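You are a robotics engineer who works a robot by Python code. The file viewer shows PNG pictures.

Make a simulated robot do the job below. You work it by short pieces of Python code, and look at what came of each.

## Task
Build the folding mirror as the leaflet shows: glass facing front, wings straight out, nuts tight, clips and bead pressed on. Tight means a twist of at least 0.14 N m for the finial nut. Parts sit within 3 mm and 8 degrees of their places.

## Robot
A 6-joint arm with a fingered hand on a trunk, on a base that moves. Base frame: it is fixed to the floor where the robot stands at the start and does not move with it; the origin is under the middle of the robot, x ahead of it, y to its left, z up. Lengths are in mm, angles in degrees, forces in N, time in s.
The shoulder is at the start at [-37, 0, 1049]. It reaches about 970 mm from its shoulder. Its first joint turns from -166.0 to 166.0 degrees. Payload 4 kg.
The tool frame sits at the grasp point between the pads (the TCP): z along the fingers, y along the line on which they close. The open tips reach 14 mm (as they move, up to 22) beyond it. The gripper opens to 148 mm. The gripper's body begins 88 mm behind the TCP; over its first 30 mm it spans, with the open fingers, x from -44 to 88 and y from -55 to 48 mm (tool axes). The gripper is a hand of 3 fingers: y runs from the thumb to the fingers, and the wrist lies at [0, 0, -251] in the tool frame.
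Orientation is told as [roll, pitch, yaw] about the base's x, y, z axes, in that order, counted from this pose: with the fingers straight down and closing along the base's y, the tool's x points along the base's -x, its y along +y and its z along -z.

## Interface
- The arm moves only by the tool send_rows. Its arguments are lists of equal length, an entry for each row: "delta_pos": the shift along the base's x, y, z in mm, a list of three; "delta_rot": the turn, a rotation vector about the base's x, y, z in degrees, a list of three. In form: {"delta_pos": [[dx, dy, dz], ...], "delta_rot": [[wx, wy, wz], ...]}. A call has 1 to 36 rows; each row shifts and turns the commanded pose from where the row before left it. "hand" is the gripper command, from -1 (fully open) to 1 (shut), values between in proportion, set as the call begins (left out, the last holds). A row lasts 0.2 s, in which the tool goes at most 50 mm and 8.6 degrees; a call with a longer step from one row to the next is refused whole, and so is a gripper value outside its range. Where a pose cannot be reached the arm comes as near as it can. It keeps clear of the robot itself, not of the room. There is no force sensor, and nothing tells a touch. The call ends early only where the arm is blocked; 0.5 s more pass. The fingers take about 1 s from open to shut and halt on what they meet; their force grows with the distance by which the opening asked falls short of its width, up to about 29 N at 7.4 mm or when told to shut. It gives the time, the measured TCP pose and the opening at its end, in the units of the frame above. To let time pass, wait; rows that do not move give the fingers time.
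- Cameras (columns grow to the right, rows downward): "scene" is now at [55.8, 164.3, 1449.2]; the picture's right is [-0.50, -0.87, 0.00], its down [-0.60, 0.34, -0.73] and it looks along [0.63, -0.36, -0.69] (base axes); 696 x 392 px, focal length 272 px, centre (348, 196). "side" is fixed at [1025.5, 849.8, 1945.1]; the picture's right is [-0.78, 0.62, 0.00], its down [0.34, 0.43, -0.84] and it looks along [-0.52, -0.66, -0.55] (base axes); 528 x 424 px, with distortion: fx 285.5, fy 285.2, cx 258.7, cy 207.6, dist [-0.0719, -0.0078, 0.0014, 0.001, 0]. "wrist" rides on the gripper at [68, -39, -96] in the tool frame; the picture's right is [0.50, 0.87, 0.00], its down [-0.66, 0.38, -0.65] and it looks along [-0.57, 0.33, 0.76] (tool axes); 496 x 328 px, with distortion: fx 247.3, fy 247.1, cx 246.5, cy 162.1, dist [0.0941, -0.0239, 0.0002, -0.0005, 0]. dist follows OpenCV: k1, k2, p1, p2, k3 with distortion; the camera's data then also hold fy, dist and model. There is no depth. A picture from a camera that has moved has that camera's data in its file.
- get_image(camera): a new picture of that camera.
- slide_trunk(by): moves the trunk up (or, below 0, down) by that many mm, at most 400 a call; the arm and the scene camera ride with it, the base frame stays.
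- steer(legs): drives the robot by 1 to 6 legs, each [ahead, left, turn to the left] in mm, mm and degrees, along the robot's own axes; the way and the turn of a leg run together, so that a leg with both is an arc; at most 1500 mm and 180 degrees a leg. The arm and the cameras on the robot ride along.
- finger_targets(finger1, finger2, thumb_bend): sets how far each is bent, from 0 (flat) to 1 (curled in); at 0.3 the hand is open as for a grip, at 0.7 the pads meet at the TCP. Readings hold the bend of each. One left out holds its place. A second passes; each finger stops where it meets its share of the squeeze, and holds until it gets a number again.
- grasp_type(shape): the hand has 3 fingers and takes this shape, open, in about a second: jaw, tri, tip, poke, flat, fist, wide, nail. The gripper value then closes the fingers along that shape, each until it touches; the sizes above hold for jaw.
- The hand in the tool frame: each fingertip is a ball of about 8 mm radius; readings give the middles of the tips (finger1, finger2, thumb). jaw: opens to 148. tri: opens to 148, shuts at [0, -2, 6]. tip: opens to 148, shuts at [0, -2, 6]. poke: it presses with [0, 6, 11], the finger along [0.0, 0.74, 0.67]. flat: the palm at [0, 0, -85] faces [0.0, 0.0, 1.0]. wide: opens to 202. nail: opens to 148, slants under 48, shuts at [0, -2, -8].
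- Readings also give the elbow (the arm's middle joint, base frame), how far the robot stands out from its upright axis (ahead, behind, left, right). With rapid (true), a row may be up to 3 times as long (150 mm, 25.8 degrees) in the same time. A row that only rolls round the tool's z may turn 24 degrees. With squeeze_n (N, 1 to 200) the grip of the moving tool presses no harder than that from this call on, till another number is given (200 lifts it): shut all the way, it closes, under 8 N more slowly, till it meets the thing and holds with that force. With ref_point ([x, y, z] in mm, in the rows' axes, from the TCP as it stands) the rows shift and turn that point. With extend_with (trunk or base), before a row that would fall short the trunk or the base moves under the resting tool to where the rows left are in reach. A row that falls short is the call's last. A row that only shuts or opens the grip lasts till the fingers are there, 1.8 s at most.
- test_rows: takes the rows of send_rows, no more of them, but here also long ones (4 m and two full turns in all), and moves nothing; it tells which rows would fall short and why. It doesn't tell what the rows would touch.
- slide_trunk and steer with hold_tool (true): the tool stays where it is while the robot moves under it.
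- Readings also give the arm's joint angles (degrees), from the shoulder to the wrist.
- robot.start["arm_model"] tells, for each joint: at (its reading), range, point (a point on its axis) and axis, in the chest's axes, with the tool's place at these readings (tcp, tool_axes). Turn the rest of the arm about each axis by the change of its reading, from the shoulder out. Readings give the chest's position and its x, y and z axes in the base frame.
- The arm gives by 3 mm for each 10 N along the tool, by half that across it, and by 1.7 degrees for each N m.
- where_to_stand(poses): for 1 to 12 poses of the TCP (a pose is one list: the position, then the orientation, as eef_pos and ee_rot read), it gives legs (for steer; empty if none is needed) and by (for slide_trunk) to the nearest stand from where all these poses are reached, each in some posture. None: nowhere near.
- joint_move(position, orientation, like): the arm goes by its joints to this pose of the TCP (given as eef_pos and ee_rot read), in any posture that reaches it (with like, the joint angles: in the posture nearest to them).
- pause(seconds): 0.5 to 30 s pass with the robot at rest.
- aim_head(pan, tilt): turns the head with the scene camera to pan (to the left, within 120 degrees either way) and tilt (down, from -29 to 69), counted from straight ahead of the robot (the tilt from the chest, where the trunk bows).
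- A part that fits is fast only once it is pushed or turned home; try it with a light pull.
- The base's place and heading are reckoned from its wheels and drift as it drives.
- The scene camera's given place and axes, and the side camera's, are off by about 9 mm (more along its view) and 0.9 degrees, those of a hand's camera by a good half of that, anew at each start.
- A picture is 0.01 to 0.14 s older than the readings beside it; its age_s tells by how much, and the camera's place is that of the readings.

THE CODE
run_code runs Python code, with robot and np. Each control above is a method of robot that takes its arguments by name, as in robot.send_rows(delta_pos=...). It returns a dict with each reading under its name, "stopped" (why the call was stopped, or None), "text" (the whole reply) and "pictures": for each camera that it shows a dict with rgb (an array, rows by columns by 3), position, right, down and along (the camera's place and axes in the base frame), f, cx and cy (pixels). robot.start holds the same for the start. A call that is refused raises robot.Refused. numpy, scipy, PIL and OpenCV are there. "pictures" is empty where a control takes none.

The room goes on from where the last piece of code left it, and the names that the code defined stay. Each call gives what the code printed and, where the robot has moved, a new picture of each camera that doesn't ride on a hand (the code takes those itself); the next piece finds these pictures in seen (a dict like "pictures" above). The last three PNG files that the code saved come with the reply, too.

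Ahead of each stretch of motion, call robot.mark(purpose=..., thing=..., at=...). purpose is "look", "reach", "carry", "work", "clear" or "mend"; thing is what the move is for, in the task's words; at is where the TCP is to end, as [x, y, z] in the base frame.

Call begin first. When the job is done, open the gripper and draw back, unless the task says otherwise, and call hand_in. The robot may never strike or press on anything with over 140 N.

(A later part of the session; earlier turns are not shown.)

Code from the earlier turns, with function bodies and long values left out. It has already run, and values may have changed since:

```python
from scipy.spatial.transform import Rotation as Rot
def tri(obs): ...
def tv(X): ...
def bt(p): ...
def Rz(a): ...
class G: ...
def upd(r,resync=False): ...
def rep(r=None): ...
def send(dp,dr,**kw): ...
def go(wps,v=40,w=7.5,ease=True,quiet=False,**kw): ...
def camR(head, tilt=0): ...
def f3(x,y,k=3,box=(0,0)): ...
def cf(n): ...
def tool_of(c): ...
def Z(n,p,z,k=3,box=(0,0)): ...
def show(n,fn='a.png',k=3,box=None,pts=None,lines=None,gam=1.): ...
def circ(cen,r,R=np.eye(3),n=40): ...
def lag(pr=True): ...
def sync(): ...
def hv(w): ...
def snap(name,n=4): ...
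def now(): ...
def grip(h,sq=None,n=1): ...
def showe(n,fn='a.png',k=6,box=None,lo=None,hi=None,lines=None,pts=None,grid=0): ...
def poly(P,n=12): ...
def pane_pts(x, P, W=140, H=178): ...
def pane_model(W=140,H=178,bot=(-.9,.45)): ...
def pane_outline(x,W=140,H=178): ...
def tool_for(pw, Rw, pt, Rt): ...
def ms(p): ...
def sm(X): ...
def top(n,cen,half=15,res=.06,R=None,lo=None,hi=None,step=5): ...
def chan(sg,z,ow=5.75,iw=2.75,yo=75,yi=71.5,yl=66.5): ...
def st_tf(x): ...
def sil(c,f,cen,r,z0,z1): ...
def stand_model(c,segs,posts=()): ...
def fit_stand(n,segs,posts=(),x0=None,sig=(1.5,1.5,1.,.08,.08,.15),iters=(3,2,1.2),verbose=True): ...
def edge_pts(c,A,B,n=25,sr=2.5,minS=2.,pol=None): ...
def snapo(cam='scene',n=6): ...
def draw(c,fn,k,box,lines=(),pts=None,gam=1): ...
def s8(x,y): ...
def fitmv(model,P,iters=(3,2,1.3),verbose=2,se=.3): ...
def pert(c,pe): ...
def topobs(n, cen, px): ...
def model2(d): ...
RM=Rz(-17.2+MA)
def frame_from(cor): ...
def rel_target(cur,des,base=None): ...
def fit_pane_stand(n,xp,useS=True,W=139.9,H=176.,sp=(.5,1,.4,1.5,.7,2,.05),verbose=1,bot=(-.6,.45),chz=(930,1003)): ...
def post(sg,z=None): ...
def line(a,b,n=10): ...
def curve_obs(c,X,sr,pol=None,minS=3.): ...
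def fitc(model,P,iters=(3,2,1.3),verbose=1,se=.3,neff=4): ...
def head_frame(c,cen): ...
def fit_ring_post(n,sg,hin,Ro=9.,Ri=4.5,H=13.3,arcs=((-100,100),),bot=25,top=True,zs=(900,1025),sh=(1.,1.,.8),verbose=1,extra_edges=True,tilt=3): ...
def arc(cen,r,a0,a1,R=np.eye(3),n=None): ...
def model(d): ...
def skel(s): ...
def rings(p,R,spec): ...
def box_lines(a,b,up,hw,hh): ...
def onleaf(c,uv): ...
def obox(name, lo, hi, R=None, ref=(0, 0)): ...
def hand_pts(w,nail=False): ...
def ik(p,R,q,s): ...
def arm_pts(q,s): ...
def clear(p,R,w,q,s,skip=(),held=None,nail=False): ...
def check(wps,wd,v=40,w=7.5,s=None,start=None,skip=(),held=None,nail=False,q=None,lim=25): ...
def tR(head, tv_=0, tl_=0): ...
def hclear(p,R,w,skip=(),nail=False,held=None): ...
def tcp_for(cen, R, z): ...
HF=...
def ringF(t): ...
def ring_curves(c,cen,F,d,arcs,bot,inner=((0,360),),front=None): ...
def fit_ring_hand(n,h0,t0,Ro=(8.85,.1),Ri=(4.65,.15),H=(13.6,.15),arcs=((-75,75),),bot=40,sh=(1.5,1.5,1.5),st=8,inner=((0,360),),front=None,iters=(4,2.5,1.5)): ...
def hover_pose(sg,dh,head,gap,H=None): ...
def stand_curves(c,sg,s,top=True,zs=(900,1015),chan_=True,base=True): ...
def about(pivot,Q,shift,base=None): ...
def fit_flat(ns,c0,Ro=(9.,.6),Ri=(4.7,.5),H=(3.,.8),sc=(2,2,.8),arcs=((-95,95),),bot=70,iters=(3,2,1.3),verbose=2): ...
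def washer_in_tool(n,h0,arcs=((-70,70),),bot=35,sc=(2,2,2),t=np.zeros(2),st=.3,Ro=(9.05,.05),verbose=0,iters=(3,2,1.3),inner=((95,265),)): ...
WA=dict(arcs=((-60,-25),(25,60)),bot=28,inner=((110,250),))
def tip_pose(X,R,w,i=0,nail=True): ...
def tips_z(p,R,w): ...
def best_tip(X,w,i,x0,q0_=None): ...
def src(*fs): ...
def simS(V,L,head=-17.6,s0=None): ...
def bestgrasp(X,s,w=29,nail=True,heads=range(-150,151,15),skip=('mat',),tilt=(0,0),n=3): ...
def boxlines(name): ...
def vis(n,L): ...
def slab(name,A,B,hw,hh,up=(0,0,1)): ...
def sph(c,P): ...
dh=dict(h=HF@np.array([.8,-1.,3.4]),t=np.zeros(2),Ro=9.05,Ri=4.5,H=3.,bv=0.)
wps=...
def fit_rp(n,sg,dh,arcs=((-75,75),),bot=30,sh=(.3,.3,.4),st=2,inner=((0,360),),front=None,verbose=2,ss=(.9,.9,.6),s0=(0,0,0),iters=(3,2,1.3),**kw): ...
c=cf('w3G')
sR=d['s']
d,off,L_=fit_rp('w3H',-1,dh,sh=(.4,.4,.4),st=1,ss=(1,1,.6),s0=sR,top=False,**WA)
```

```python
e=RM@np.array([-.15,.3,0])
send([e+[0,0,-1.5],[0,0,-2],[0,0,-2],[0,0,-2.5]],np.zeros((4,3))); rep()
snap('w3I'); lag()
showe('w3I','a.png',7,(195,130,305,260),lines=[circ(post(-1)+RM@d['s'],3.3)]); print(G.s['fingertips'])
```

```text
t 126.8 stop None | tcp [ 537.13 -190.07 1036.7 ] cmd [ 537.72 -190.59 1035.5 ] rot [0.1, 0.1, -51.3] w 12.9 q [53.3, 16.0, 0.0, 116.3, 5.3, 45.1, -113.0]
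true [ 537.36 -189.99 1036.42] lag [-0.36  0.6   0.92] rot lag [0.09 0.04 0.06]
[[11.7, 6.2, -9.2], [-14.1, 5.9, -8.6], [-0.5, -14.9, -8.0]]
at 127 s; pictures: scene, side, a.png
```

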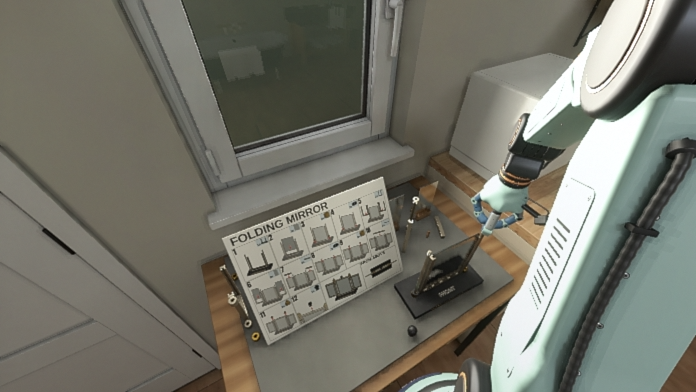

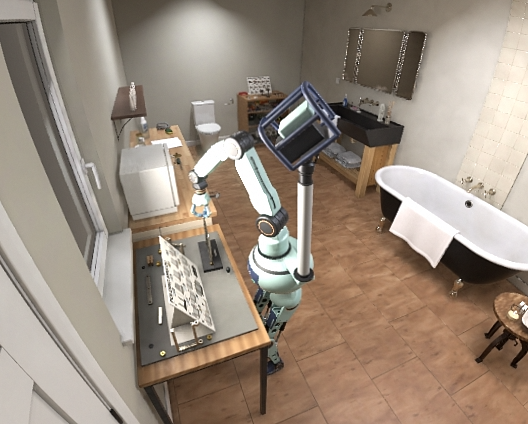

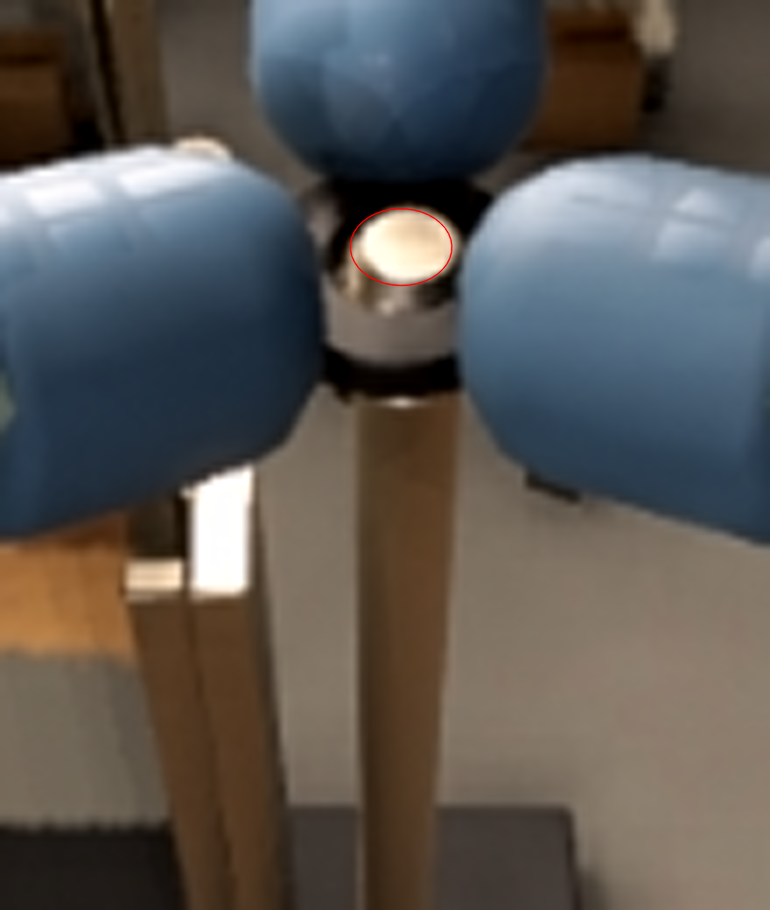

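```python
e=RM@np.array([.2,-.55,0])
send([e+[0,0,-2],[0,0,-3],[0,0,-3]],np.zeros((3,3)))
robot.mark(purpose='clear',thing='washer',at=(G.p+[0,0,45]).round(0).tolist())
grip(hv(28),5,1)
snap('w3J'); lag()
show('w3J','a.png',3)
```

```text
t 128.9 stop None | tcp [ 537.17 -187.85 1027.2 ] cmd [ 537.88 -191.15 1027.5 ] rot [0.1, 0.1, -51.3] w 26.6 q [53.3, 16.9, 0.0, 116.7, 5.4, 43.8, -113.3]
[[18.9, 11.3, -8.4], [-19.4, 10.8, -7.7], [0.2, -21.4, -8.1]] [0.68, 0.67, 0.55]
true [ 537.22 -189.09 1027.41] lag [-0.66  2.06 -0.09] rot lag [0.18 0.04 0.1 ]
at 129 s; pictures: scene, side, a.png
```

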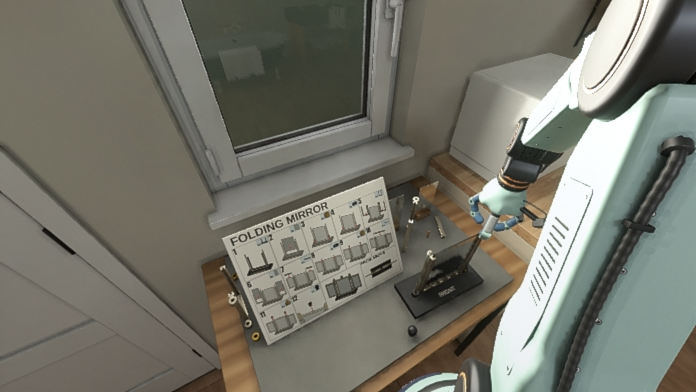

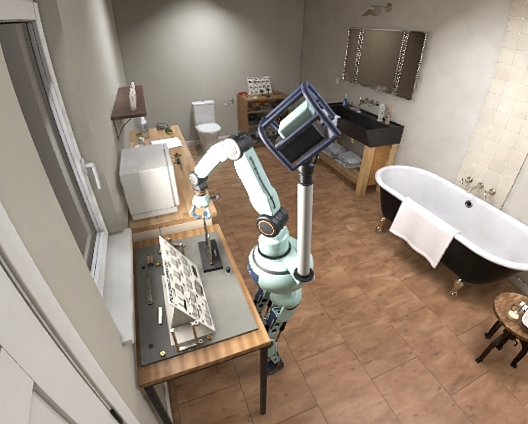

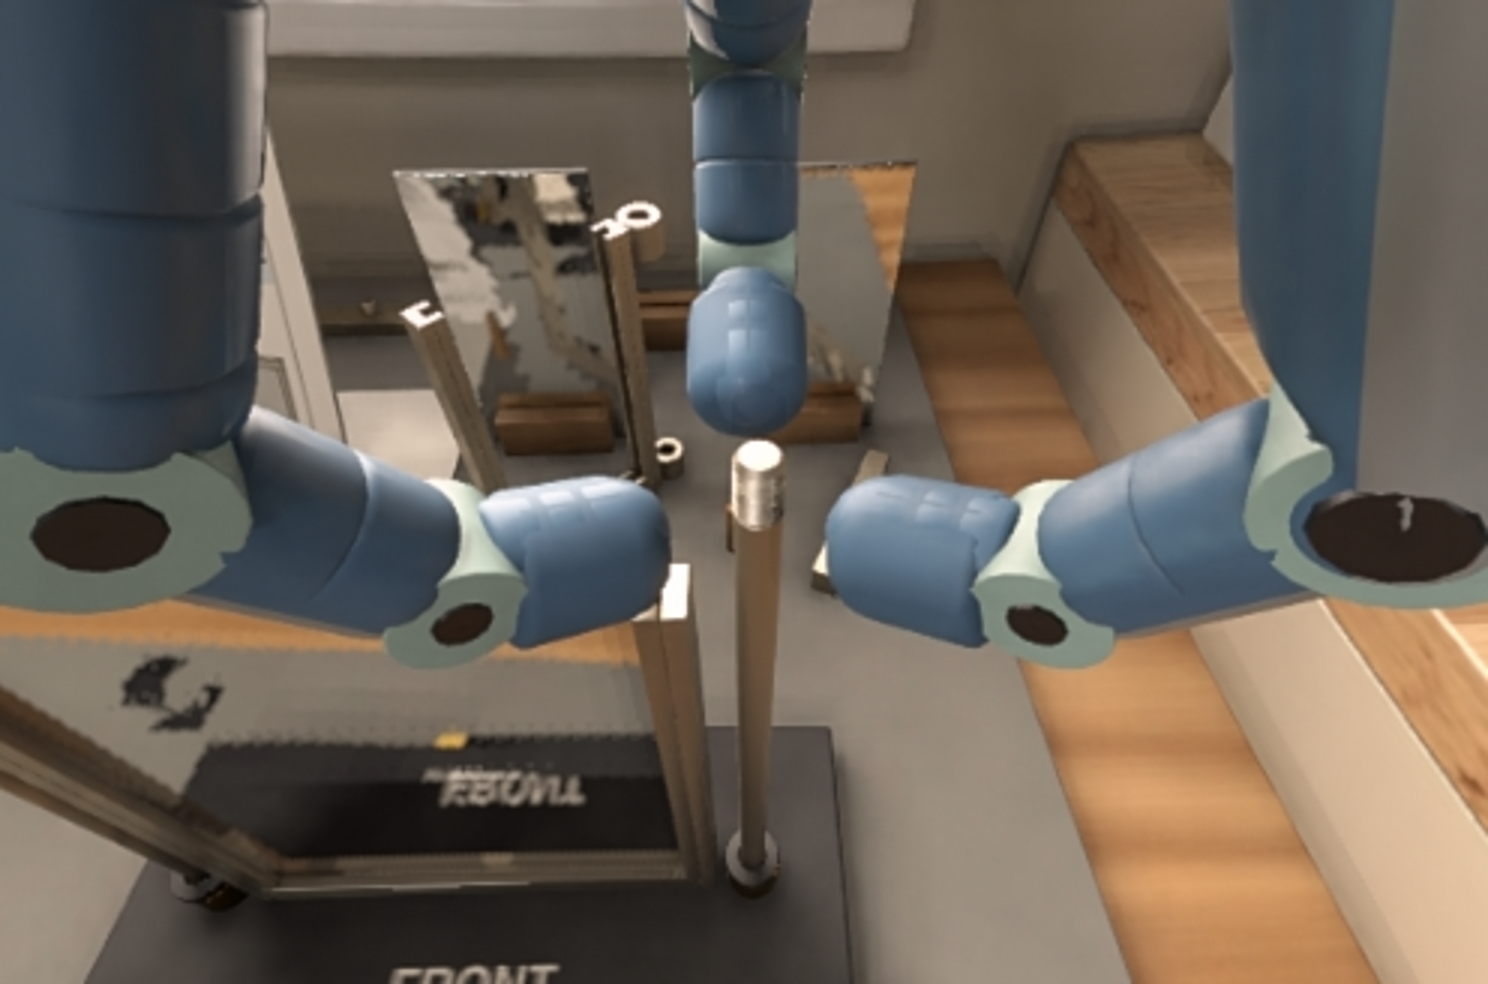

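```python
showe('w3J','a.png',8,(125,55,245,175)); showe('rearA','b.png',10,(245,240,315,328))
show('gcF','c.png',3)
```

```text
at 129 s; pictures: a.png, b.png, c.png
```

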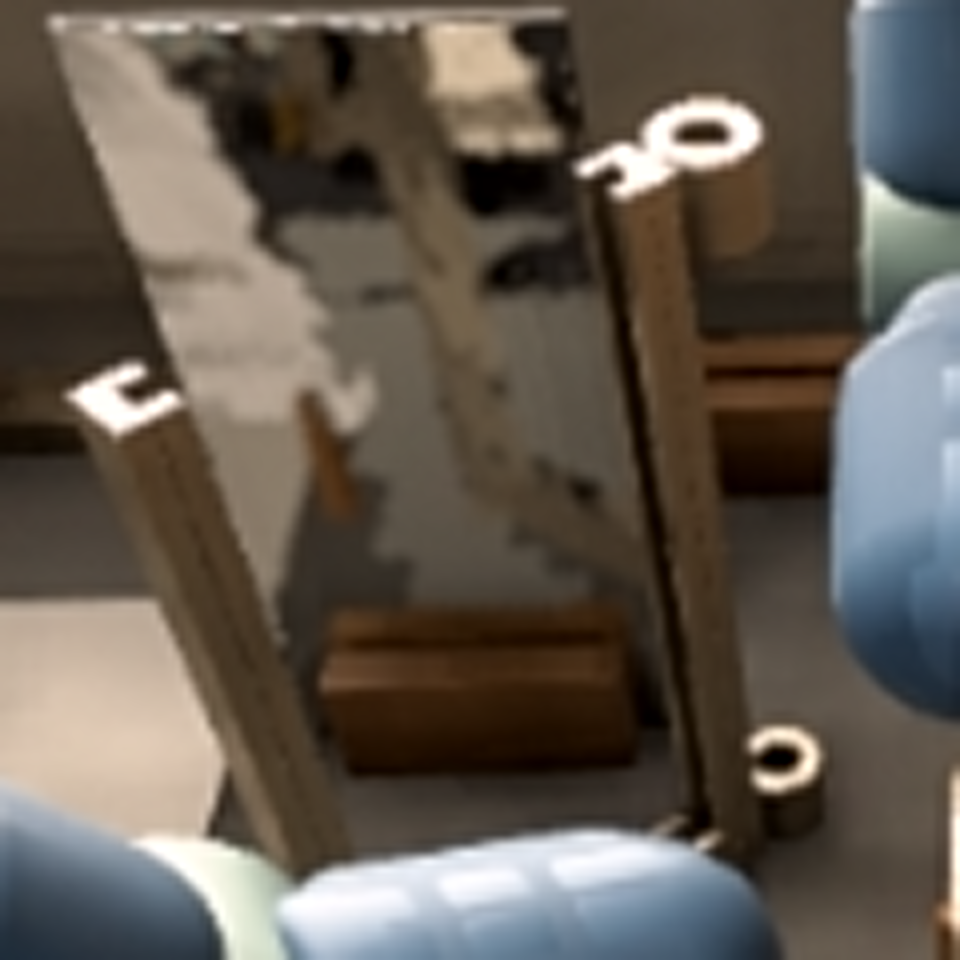

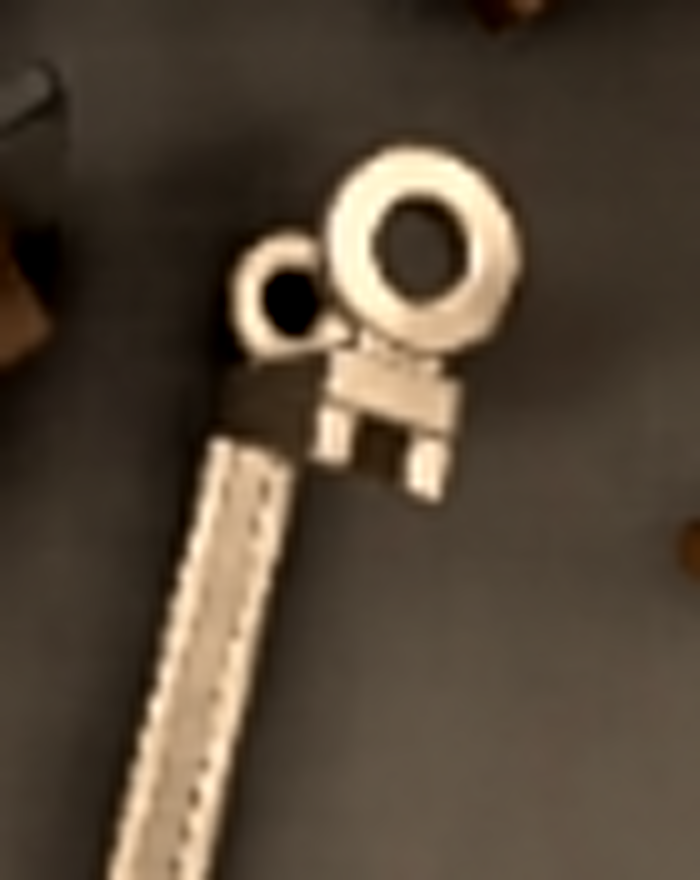

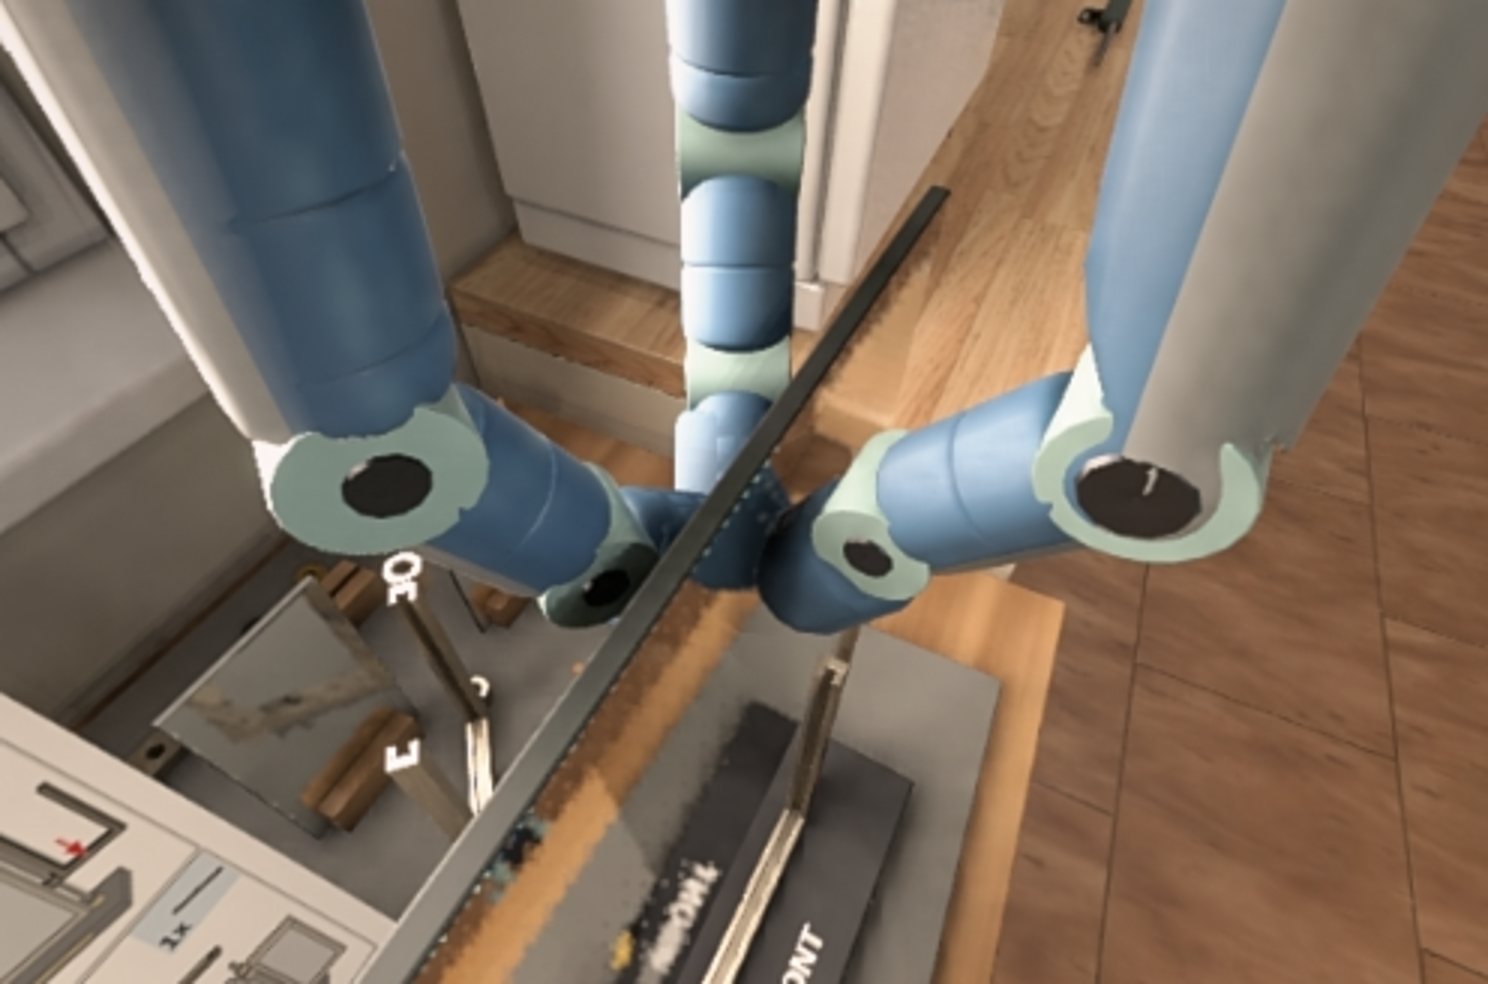

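```python
bJ=(125,55); bR=(245,240)
def TT(name,*obs):
    X,e=tri([(cf(n),f3(*p)) for n,p in obs]); print(name,tv(X),e); return X
r1=TT('ring top',('w3J',(702,133,8,bJ)),('rearA',(423,249,10,bR)),('gcF',(402,569)))
r2=TT('ring low',('w3J',(778,758,8,bJ)),('rearA',(291,297,10,bR)))
o1=TT('outer corner front',('w3J',(120,434,8,bJ)),('gcF',(420,764)))
o2=TT('outer corner back',('w3J',(66,394,8,bJ)),('gcF',(388,774)))
z=r1[2]
pts=[(332,347),(460,380),(440,503),(314,460),(348,468),(406,490),(355,412),(415,430),(325,249),(522,249),(372,249),(470,249)]
Q=np.array([Z('rearA',p,z,10,bR) for p in pts]); c0=Z('rearA',(423,249),z,10,bR)
om=tv((o1+o2)/2); a=np.arctan2(om[1]-tv(r1)[1],om[0]-tv(r1)[0]); print('dir',np.degrees(a),np.linalg.norm(om[:2]-tv(r1)[:2]),np.linalg.norm(o1-o2))
Rw=np.array([[np.cos(a),np.sin(a)],[-np.sin(a),np.cos(a)]]); print(((Q-c0)[:,:2]@Rw.T).round(1))
```

```text
ring top [ 749.45 -162.16  962.94] [0.8, 0.9, 0.1]
ring low [ 750.08 -162.12  828.61] [1.0, 1.0]
outer corner front [678.49 -90.9  964.02] [0.0, 0.0]
outer corner back [686.91 -82.88 964.29] [0.1, 0.1]
dir 131.5649913953083 100.60549304549087 11.62953591772864
[[10.5 -6.3]
 [ 9.8  5.5]
 [19.9  5.8]
 [19.9 -5.9]
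 [19.6 -2.8]
 [19.8  2.6]
 [15.1 -3.1]
 [14.9  2.4]
 [ 2.7 -8.8]
 [-2.7  8.9]
 [ 1.4 -4.6]
 [-1.3  4.2]]
at 129 s; pictures: none, as the robot has not moved
```

```python
sync(); p0=tv(G.p)
wps=[(bt((p0[0],p0[1],1068)),None,25),(bt((640,-178,1068)),camR(4)),(bt((749.5,-162.2,1015)),camR(11.6))]
check(wps,28,nail=True,lim=40)
print(clear(bt((749.5,-162.2,1015)),camR(11.6),148,[34,45,0,70,0,60,-105],G.s)[:4])
print('grasp',bestgrasp((749.5,-162.2,961),G.s,w=30,nail=False,heads=[11.6],skip=('wingRb',)))
for X,hd in [(tv(post(1,1225)),-34),(tv(post(1,1001)),-34),(tv(post(-1,1225)),146),(tv(post(-1,1001)),146),((711,404,961),-122.6),((711,404,1250),-122.6)]:
    q,e=ik(bt(X),camR(hd),[0,20,0,100,0,60,0 if abs(hd)<90 else 90],G.s); print(np.round(X),q.round(0),round(e,1))
```

```text
true [ 537.22 -189.09 1027.41] lag [-0.66  2.06 -0.09] rot lag [0.18 0.04 0.1 ]
   mirror:-4.5 finger@[537.0, -189.0, 1027.0]
   q end [  34.   34.    0.   87.    3.   55. -107.]
[(35.7, 'wingRa', 'finger'), (54.1, 'g1', 'finger'), (55.5, 'leaf', 'finger'), (58.9, 'g2', 'finger')]
grasp [(4.7, 11.6, [(4.7, 'g1', 'finger'), (28.6, 'g2', 'finger'), (35.3, 'wingRa', 'finger')], [33.0, 39.0, 0.0, 89.0, 3.0, 49.0, -108.0])]
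[ 550.  -17. 1225.] [ 34. -13.   0. 116.   3.  74. -61.] 0.0
[ 550.  -17. 1001.] [ 32.   6.   0. 138.   5.  32. -62.] 0.0
[ 537. -192. 1225.] [55.  5.  0. 98.  4. 75. 97.] 0.0
[ 537. -192. 1001.] [ 53.  20.   0. 118.   6.  40.  96.] 0.0
[711 404 961] [-31.  31.   0. 103.  -4.  41.  96.] 0.0
[ 711  404 1250] [-32.  15.   0.  78.  -3.  83.  95.] 0.0
at 129 s; pictures: none, as the robot has not moved
```

```python
robot.mark(purpose='reach',thing='wing frame',at=bt((744,-156,961)).round(0).tolist())
go(wps)
upd(robot.grasp_type(shape='jaw')); print(G.s['fingertips'],G.s['bend'])
snap('wrA'); lag()
def wingF(yaw,t=(0,0)): return Rot.from_rotvec(np.radians([t[0],t[1],0])).as_matrix()@Rz(-17.2+yaw)
WG=dict(Ro=9.1,Ri=4.6,Hr=16.,Hw=151.,u1=10.,u2=20.,u3=90.6,u4=100.6,hw=5.8,rail=14.)
def wing_lines(o,F,g=None):
    g=g or WG; P=lambda u,w,z: o+F@np.array([u,w,z]); L=[]
    for z in(0,-g['Hr'],-g['Hw']+g['Hr'],-g['Hw']): L.append(circ(P(0,0,z),g['Ro'],F))
    L+=[circ(P(0,0,0),g['Ri'],F),circ(P(0,0,-g['Hw']+g['Hr']),g['Ri'],F)]; h=g['hw']
    for a,b in((g['u1'],g['u2']),(g['u4'],g['u3'])):
        m=(a+b)/2; L.append(poly([P(a,h,0),P(b,h,0),P(b,2.8,0),P(m,2.8,0),P(m,-2.8,0),P(b,-2.8,0),P(b,-h,0),P(a,-h,0),P(a,h,0)],3))
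        for u in(a,b):
            for w in(h,-h): L.append(line(P(u,w,0),P(u,w,-g['Hw']),12))
    for w in(h,-h): L+= [line(P(g['u1'],w,-g['Hw']),P(g['u4'],w,-g['Hw'])),line(P(g['u2'],w,-g['Hw']+g['rail']),P(g['u3'],w,-g['Hw']+g['rail']))]
    return L
show('wrA','a.png',3)
showe('wrA','b.png',6,(110,150,300,328),lines=wing_lines(bt((749.5,-162.2,963.3)),wingF(131.6)))
```

```text
t 131.3 stop None | tcp [ 749.75 -163.4  1014.8 ] cmd [ 749.5 -162.2 1015. ] rot [-0.1, -0.2, -35.4] w 26.9 q [33.8, 34.4, 0.0, 86.9, 3.0, 54.7, -107.3]
[[70.7, 39.5, 5.5], [-70.4, 40.2, 6.8], [0.2, -81.0, 5.9]] [0.31, 0.3, 0.32]
true [ 749.41 -163.83 1015.1 ] lag [-0.09 -1.63  0.1 ] rot lag [-0.28 -0.13 -0.05]
at 132 s; pictures: scene, side, a.png, b.png
```

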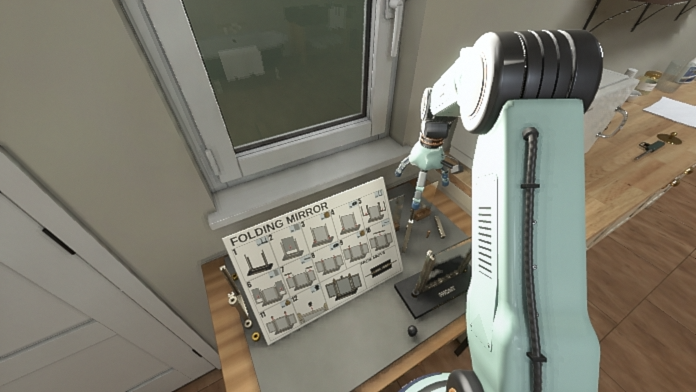

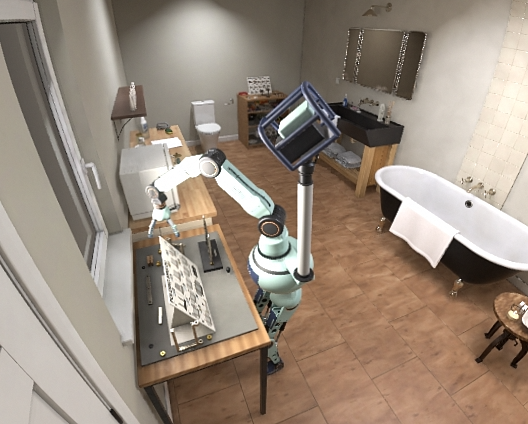

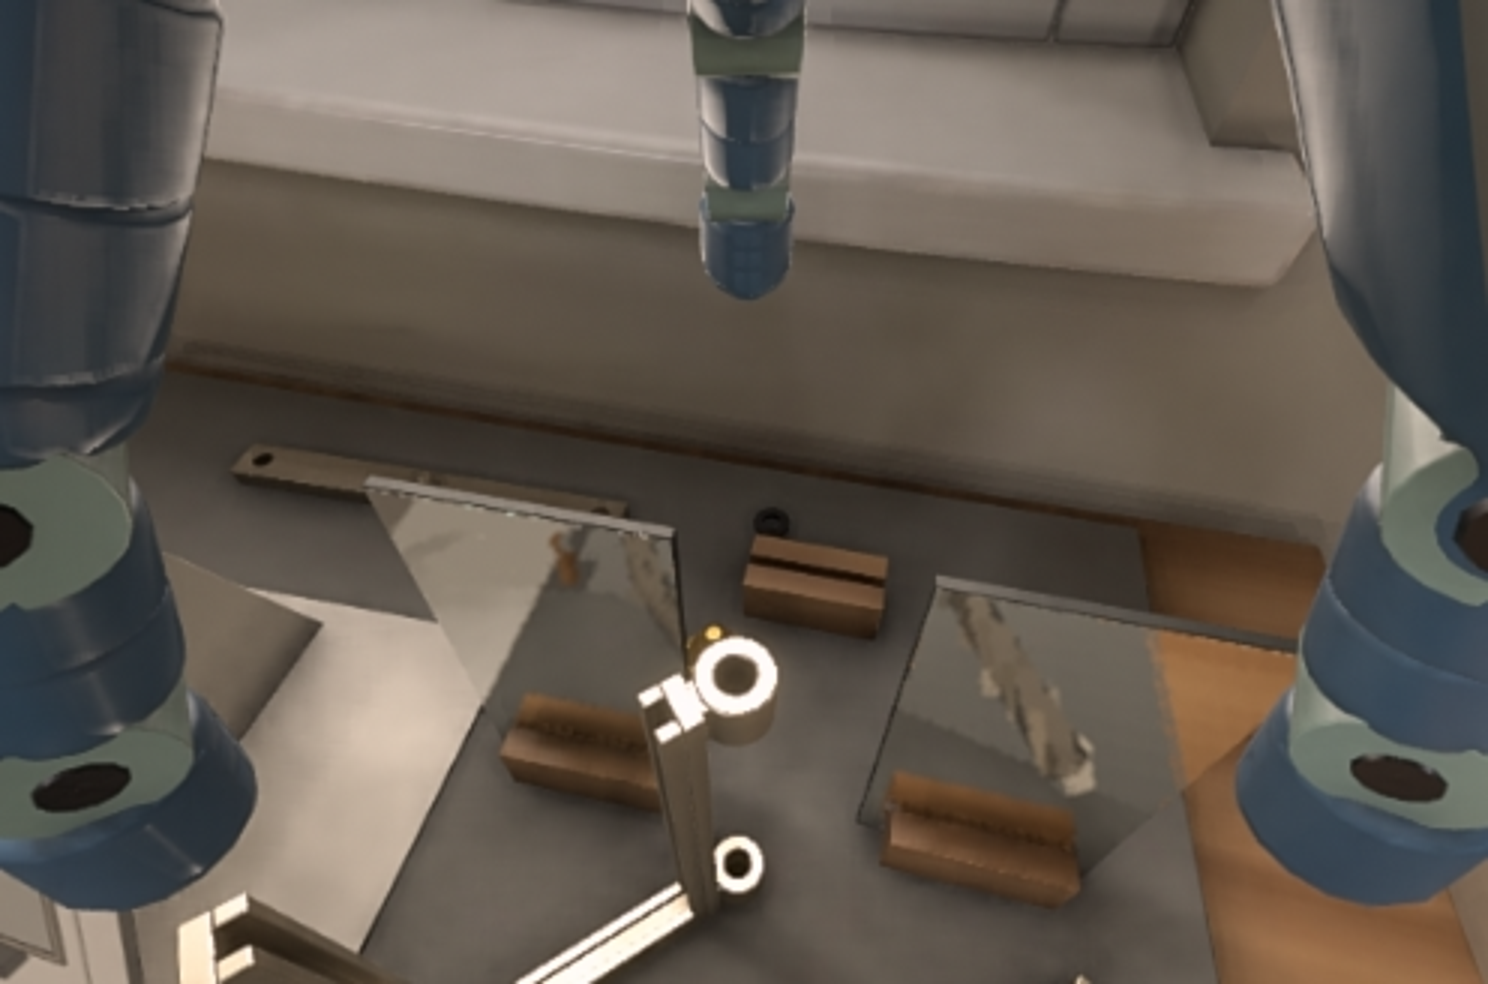

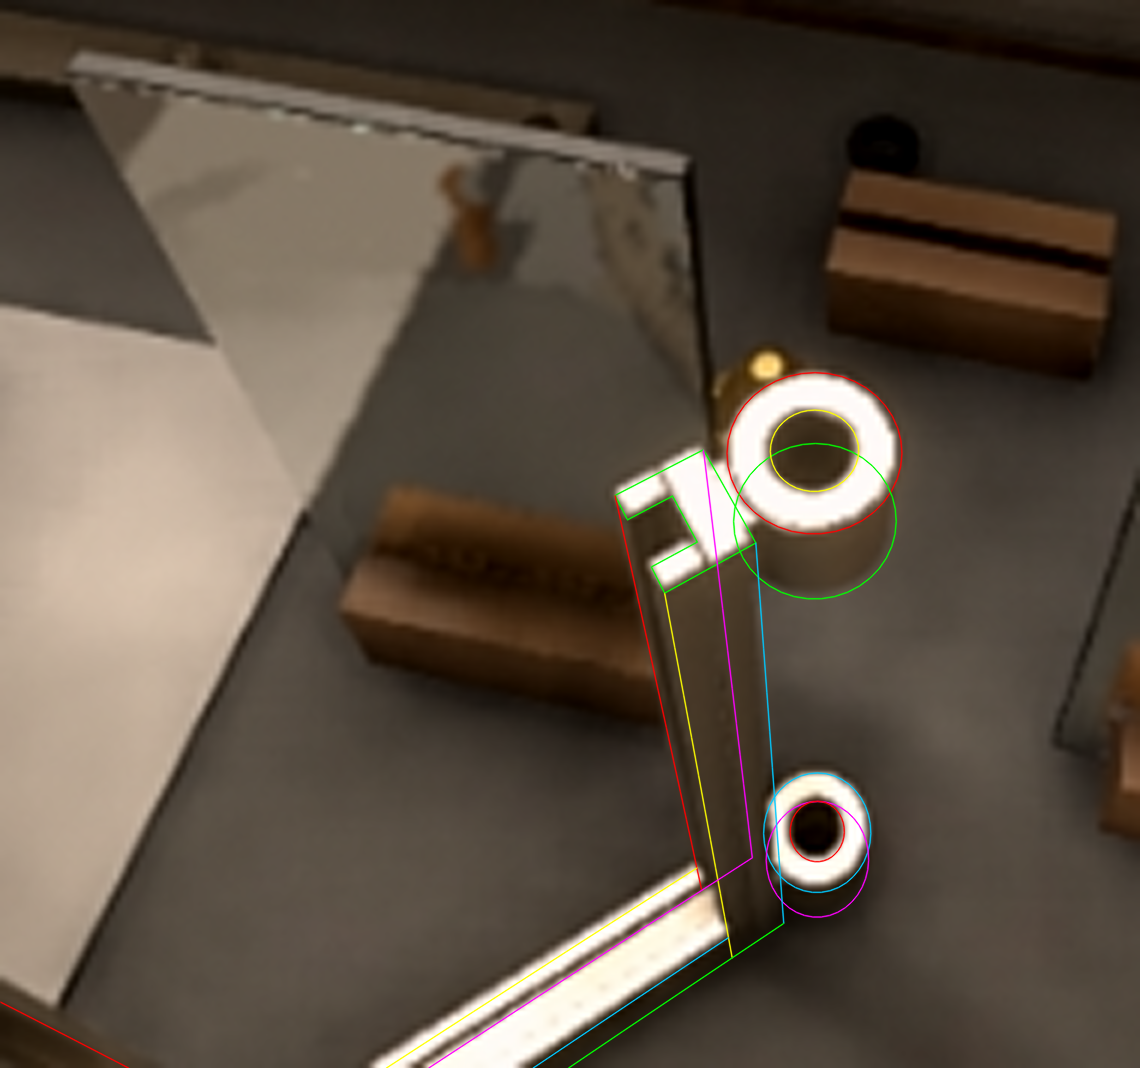

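```python
def wing_curves(c,o,F,g,which=('top','low','up','outer','rail'),ta=(0,360)):
    P=lambda u,w,z: o+F@np.array([u,w,z]); cv=[]; h=g['hw']; cam=(c['position']-o)@F; sg=np.sign(cam[1]); ac=np.degrees(np.arctan2(cam[1],cam[0]))
    if 'top' in which:
        cv+=[(c,arc(P(0,0,0),g['Ro'],45,315,F),'To'),(c,arc(P(0,0,0),g['Ri'],0,360,F),'Ti')]
    if 'low' in which:
        a0,a1=((80,290) if sg>0 else (70,280))
        cv+=[(c,arc(P(0,0,-g['z2']),g['Ro2'],a0,a1,F,n=15),'Lo'),(c,arc(P(0,0,-g['z2']),g['Ri2'],0,360,F,n=14),'Li')]
    if 'up' in which:
        cv+=[(c,line(P(g['u1']+1,-sg*h,0),P(g['u2']-1,-sg*h,0),5),'Ub'),(c,line(P(g['u1']+1,sg*h,0),P(g['u2']-1,sg*h,0),5),'Uf'),(c,line(P(g['u2'],3.5,0),P(g['u2'],5,0),3),'Ue1'),(c,line(P(g['u2'],-3.5,0),P(g['u2'],-5,0),3),'Ue2')]
    if 'outer' in which:
        cv+=[(c,line(P(g['u3']+1,-sg*h,0),P(g['u4']-1,-sg*h,0),5),'Ob'),(c,line(P(g['u3']+1,sg*h,0),P(g['u4']-1,sg*h,0),5),'Of'),(c,line(P(g['u4'],-4.5,0),P(g['u4'],4.5,0),6),'Oe'),(c,line(P(g['u3'],3.5,0),P(g['u3'],5,0),3),'Oe1'),(c,line(P(g['u3'],-3.5,0),P(g['u3'],-5,0),3),'Oe2')]
    if 'rail' in which:
        cv+=[(c,line(P(28,-sg*h,-g['zr']),P(80,-sg*h,-g['zr']),12),'Rb'),(c,line(P(28,sg*h,-g['zr']),P(80,sg*h,-g['zr']),12),'Rf')]
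    return cv
def model(d):
    g=dict(d); F=wingF(d['yaw']); cv=wing_curves(cf('wrA'),d['o'],F,g)
    cv+=wing_curves(pert(cf('rearA'),d['p1']),d['o'],F,g,('top','low','up'))
    cv+=wing_curves(pert(cf('w3J'),d['p2']),d['o'],F,g,('top','low','up','outer'))
    return cv,np.zeros(1)
sp_=np.array([.1,.1,.1,1.2,1.2,.5])
P=dict(o=(bt((749.5,-162.2,963.3)),1.5),yaw=(131.6,1),Ro=(9.,.5),Ri=(4.6,.5),Ro2=(8.5,1),Ri2=(4.6,.5),z2=(135.,3),u1=(10.,.1),u2=(20.,.5),u3=(90.6,1),u4=(100.6,1),hw=(5.8,.3),zr=(138.,3),p1=(np.zeros(6),sp_),p2=(np.zeros(6),sp_))
dW,cv=fitc(model,P,iters=(2.5,1.5,1.3),verbose=2); print(tv(dW['o']))
showe('wrA','b.png',7,(200,200,280,328),lines=[x[1] for x in cv[:15]],lo=0,hi=255)
showe('wrA','a.png',12,(220,262,270,318),lo=0,hi=160)
```

```text
cost 59.6 o [ 668.69 -376.25  962.34]+-[0.29 0.08 0.56] | yaw 130.73+-0.07 | Ro 8.76+-0.09 | Ri 4.64+-0.09 | Ro2 8.53+-0.13 | Ri2 4.59+-0.12 | z2 134.1+-0.61 | u1 10.0+-0.1 | u2 19.77+-0.12 | u3 90.05+-0.35 | u4 99.69+-0.38 | hw 5.87+-0.05 | zr 137.76+-0.7 | p1 [ 0.02 -0.03 -0.02  0.58  1.12  0.05]+-[0.07 0.07 0.1  0.45 0.37 0.48] | p2 [-0.07  0.    0.02 -0.24 -0.46 -0.03]+-[0.07 0.07 0.08 0.84 0.51 0.37]
  To:0.03/0.13(n27,S182); Ti:-0.13/0.15(n36,S182); Lo:-0.04/0.07(n15,S203); Li:-0.10/0.10(n14,S220); Ub:0.08/0.12(n5,S186); Uf:-0.05/0.17(n5,S177); Ue1:-0.11/0.11(n3,S183); Ue2:-0.06/0.06(n3,S180); Ob:-0.03/0.06(n5,S116); Oe:0.03/0.03(n4,S127); Oe1:0.05/0.05(n3,S207); Oe2:0.13/0.13(n3,S176); Rb:0.07/0.07(n9,S201); Rf:-0.05/0.05(n5,S207); To:0.04/0.11(n27,S167); Ti:-0.00/0.15(n36,S185); Lo:0.04/0.12(n15,S156); Li:0.02/0.07(n13,S174); Ub:0.07/0.07(n5,S118); Uf:0.05/0.06(n5,S159); Ue1:0.12/0.12(n3,S145); Ue2:-0.02/0.12(n3,S135); To:-0.18/0.18(n23,S193); Ti:0.43/0.43(n36,S199); Lo:0.05/0.13(n6,S189); Li:0.13/0.14(n14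,S208); Ub:0.72/1.00(n4,S204); Uf:0.11/0.11(n4,S185); Ue1:-0.03/0.03(n3,S155); Ue2:0.19/0.19(n3,S166); Ob:-0.35/0.35(n4,S198); Of:0.12/0.12(n5,S188); Oe:-0.14/0.14(n6,S183); Oe1:0.06/0.06(n3,S137); Oe2:-0.20/0.20(n3,S163)
[ 750.05 -161.69  962.34]
at 132 s; pictures: b.png, a.png
```

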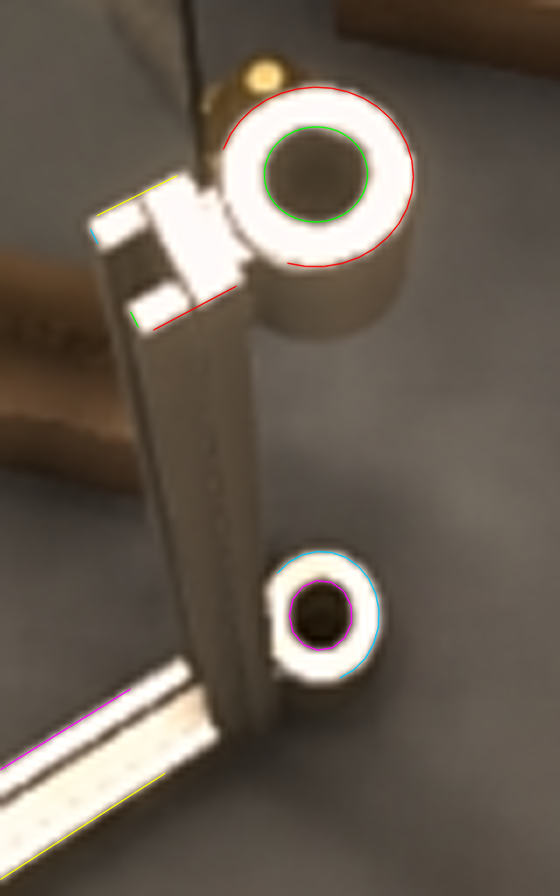

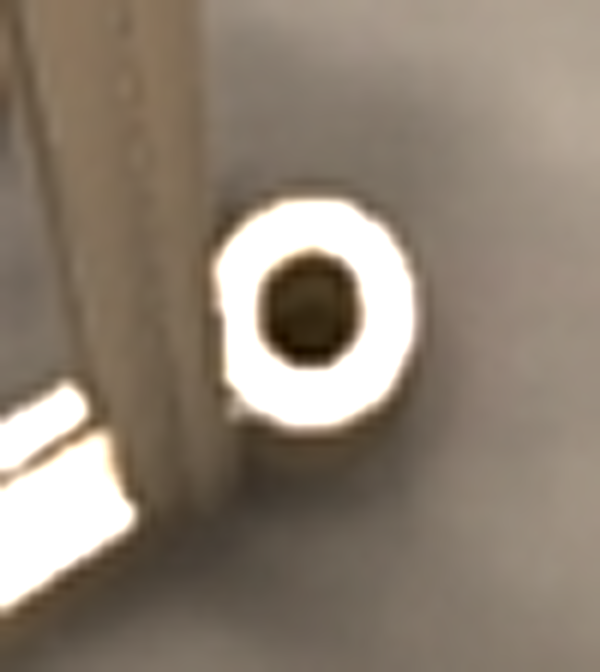

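```python
WG=dict(Ro=8.7,Ri=4.62,Ro2=8.55,Ri2=4.6,z2=134.1,Hr=16.,Hw=150.,u1=10.,u2=19.8,u3=90.0,u4=99.7,hw=5.85,rail=12.2,zr=137.8)
dat=[]
for n,c in G.pics.items():
    s=c.get('s')
    if s and s.get('shape','jaw')=='jaw' and 'fingertips' in s:
        for t,b in zip(s['fingertips'],s['bend']): dat.append((b,np.hypot(t[0],t[1]),t[2]))
dat=np.unique(np.array(dat),axis=0); 
for b in np.unique(dat[:,0]): m=dat[:,0]==b; print(b,dat[m,1].mean().round(1),dat[m,2].mean().round(1),m.sum(),end=' | ')
print()
def bend(rho): return float(.3+(82-rho)/185)
upd(robot.finger_targets(finger1=bend(32.5),finger2=bend(21.8),thumb_bend=bend(21.8))); print(G.s['text'])
print([round(float(np.hypot(*t[:2])),1) for t in G.s['fingertips']])
```

```text
0.3 81.6 6.1 4 | 0.31 81.0 5.5 1 | 0.32 81.0 5.9 1 | 0.43 54.8 5.5 1 | 0.49 46.6 5.6 2 | 0.55 36.0 5.9 3 | 0.56 33.8 5.6 2 | 0.57 32.8 5.9 5 | 0.58 30.0 6.5 2 | 0.59 28.2 5.9 4 | 0.6 25.4 5.0 1 | 0.61 24.8 5.8 7 | 0.62 23.4 5.0 1 | 0.63 20.4 6.2 2 | 0.64 19.0 5.7 5 | 0.65 16.1 5.1 3 | 0.66 14.1 5.0 8 | 0.67 14.2 5.2 11 | 0.68 11.1 5.8 3 | 0.69 11.0 5.0 6 | 0.7 9.2 4.5 1 | 0.71 7.0 3.8 3 | 
t: 133.5
eef_pos: [667.8, -377.9, 1014.9]
ee_rot: [-0.2, -0.2, -35.5]
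gripper_width: 99.1
shape: fingers
bend: [0.37, 0.37, 0.33]
fingertips: [[58.6, 33.8, 11.0], [-58.8, 34.5, 10.9], [-0.2, -63.5, 11.4]]
joint angles: [33.8, 34.3, 0.0, 86.9, 3.0, 54.6, -107.4]
elbow: [481.6, -135.4, 1431.5]
trunk travel left (down, up): [-310.0, 7.0]
robot x, y, heading: [321.5, 55.0, -17.3]
stands out: [543.0, 260.0, 361.0, 386.0]
chest position: [279.3, 69.3, 1164.1]
chest axes: [[0.9513, -0.2976, -0.0809], [0.2986, 0.9544, 0.0], [0.0772, -0.0242, 0.9967]]
head pan, tilt: [-29.9, 43.5]
[67.6, 68.2, 63.5]
at 134 s; pictures: scene, side
```

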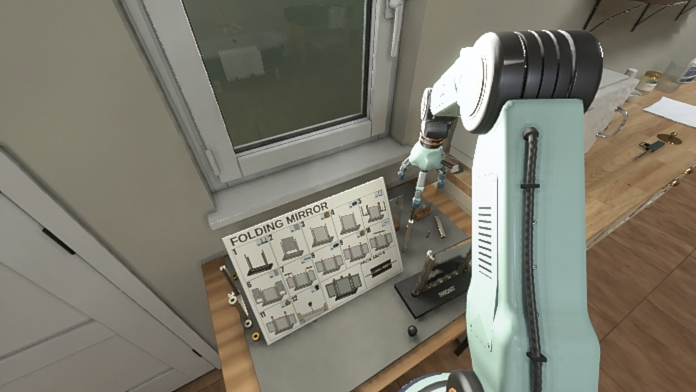

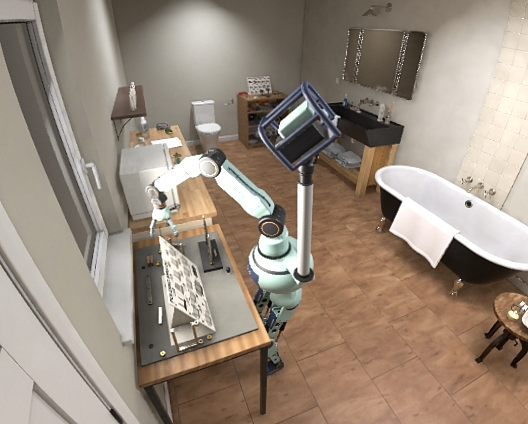

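```python
r=robot.get_image(camera='wrist'); print(r['text'][:600]); print([k for k in r])
snap('wrB'); show('wrB','a.png',3)
```

```text
taken
['stopped', 'text', 'taken', 'pictures']
at 134 s; pictures: a.png
```

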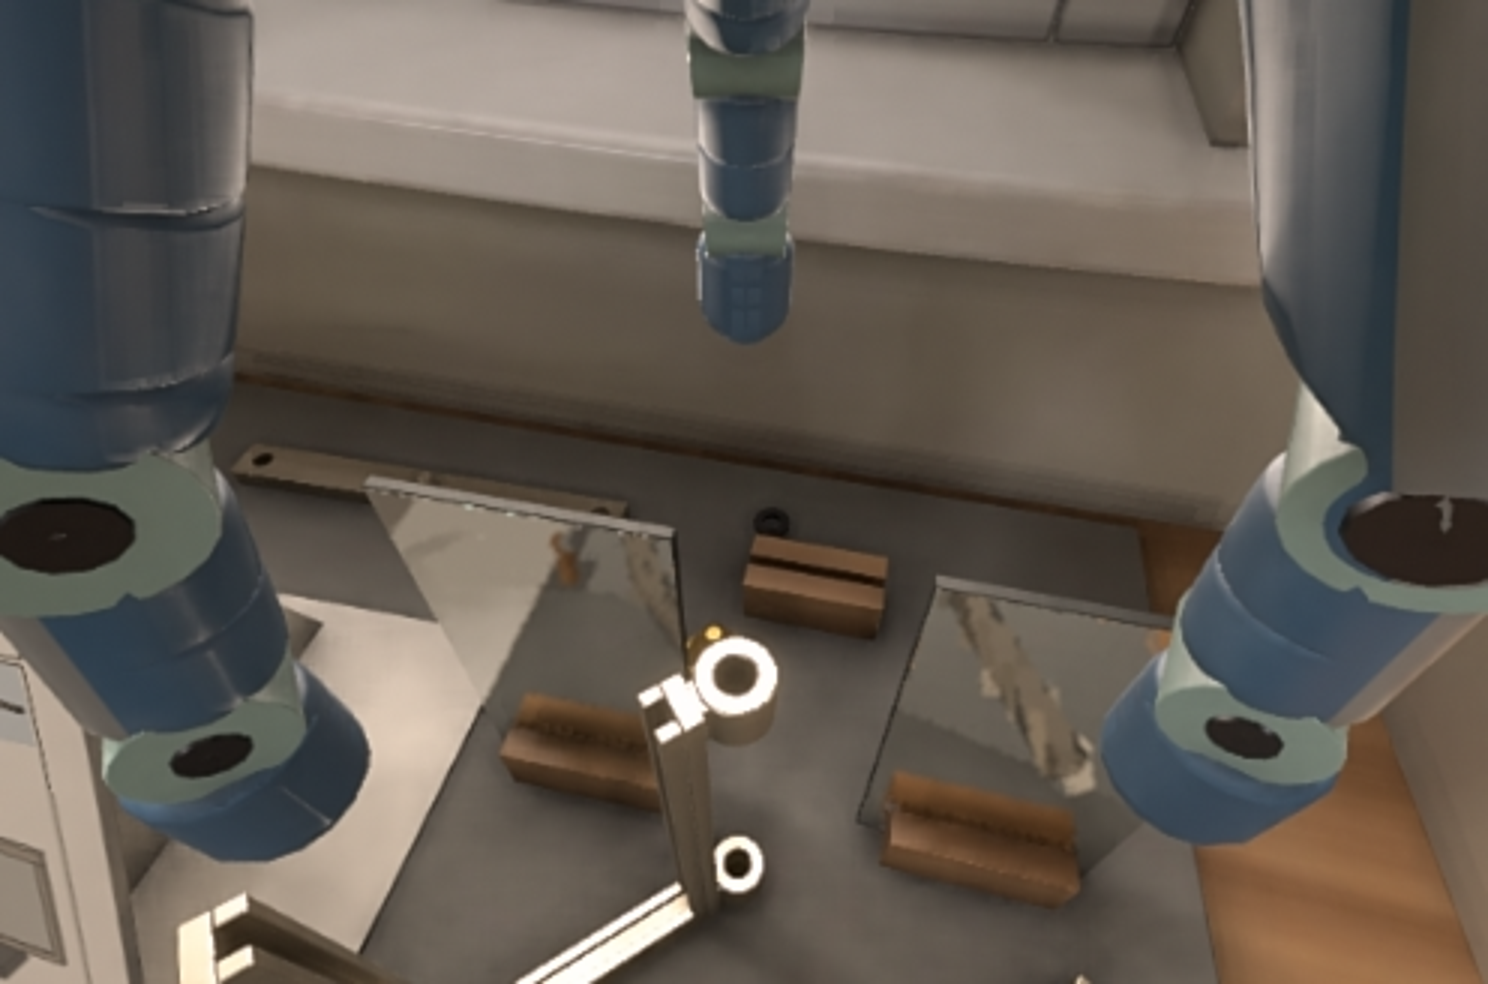

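```python
oW=dW['o'].copy(); R=camR(dW['yaw']-120)
pt,_=now(); e=G.p-pt
p=oW+e; p[2]=995
go([(p,R,12)],squeeze_n=25)
print(G.s['fingertips'],G.s['bend'],G.s['shape'])
```

```text
t 134.4 stop None | tcp [ 749.99 -162.49  993.6 ] cmd [ 750.14 -160.05  995.  ] rot [-0.2, -0.2, -36.2] w 46.3 q [33.4, 35.9, 0.0, 87.9, 3.1, 52.1, -106.3]
[[38.3, 21.9, 11.4], [-26.3, 15.9, 10.6], [-0.2, -26.8, 7.9]] [0.49, 0.56, 0.62] fingers
at 134 s; pictures: scene, side
```

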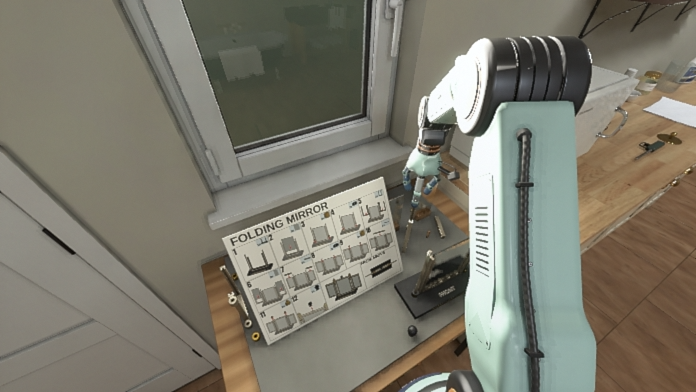

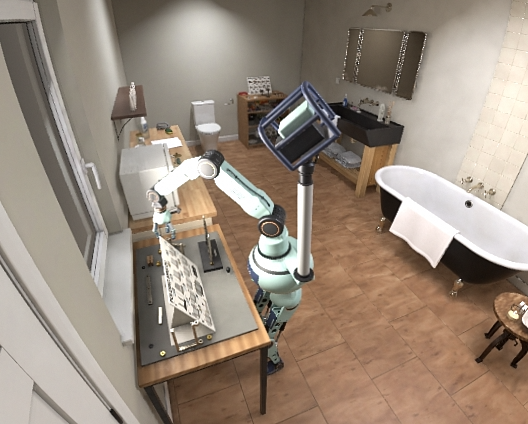

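```python
go([(G.p+[0,0,-10],None,4)])
print(G.s['fingertips'],G.s['bend'],G.s['shape'],[round(float(np.hypot(*t[:2])),1) for t in G.s['fingertips']])
snap('wrC'); lag(); show('wrC','a.png',3)
```

```text
t 135.7 stop None | tcp [ 750.48 -161.71  984.3 ] cmd [ 750.14 -160.05  985.  ] rot [-0.2, -0.2, -36.2] w 34.4 q [33.4, 36.8, 0.0, 88.3, 3.1, 50.8, -106.4]
[[29.1, 17.2, 5.4], [-19.9, 11.9, 5.9], [-0.1, -23.0, 7.0]] [0.56, 0.62, 0.62] fingers [33.8, 23.2, 23.0]
true [ 750.45 -160.92  984.17] lag [ 0.31 -0.86 -0.83] rot lag [-0.26 -0.08  0.02]
at 136 s; pictures: scene, side, a.png
```

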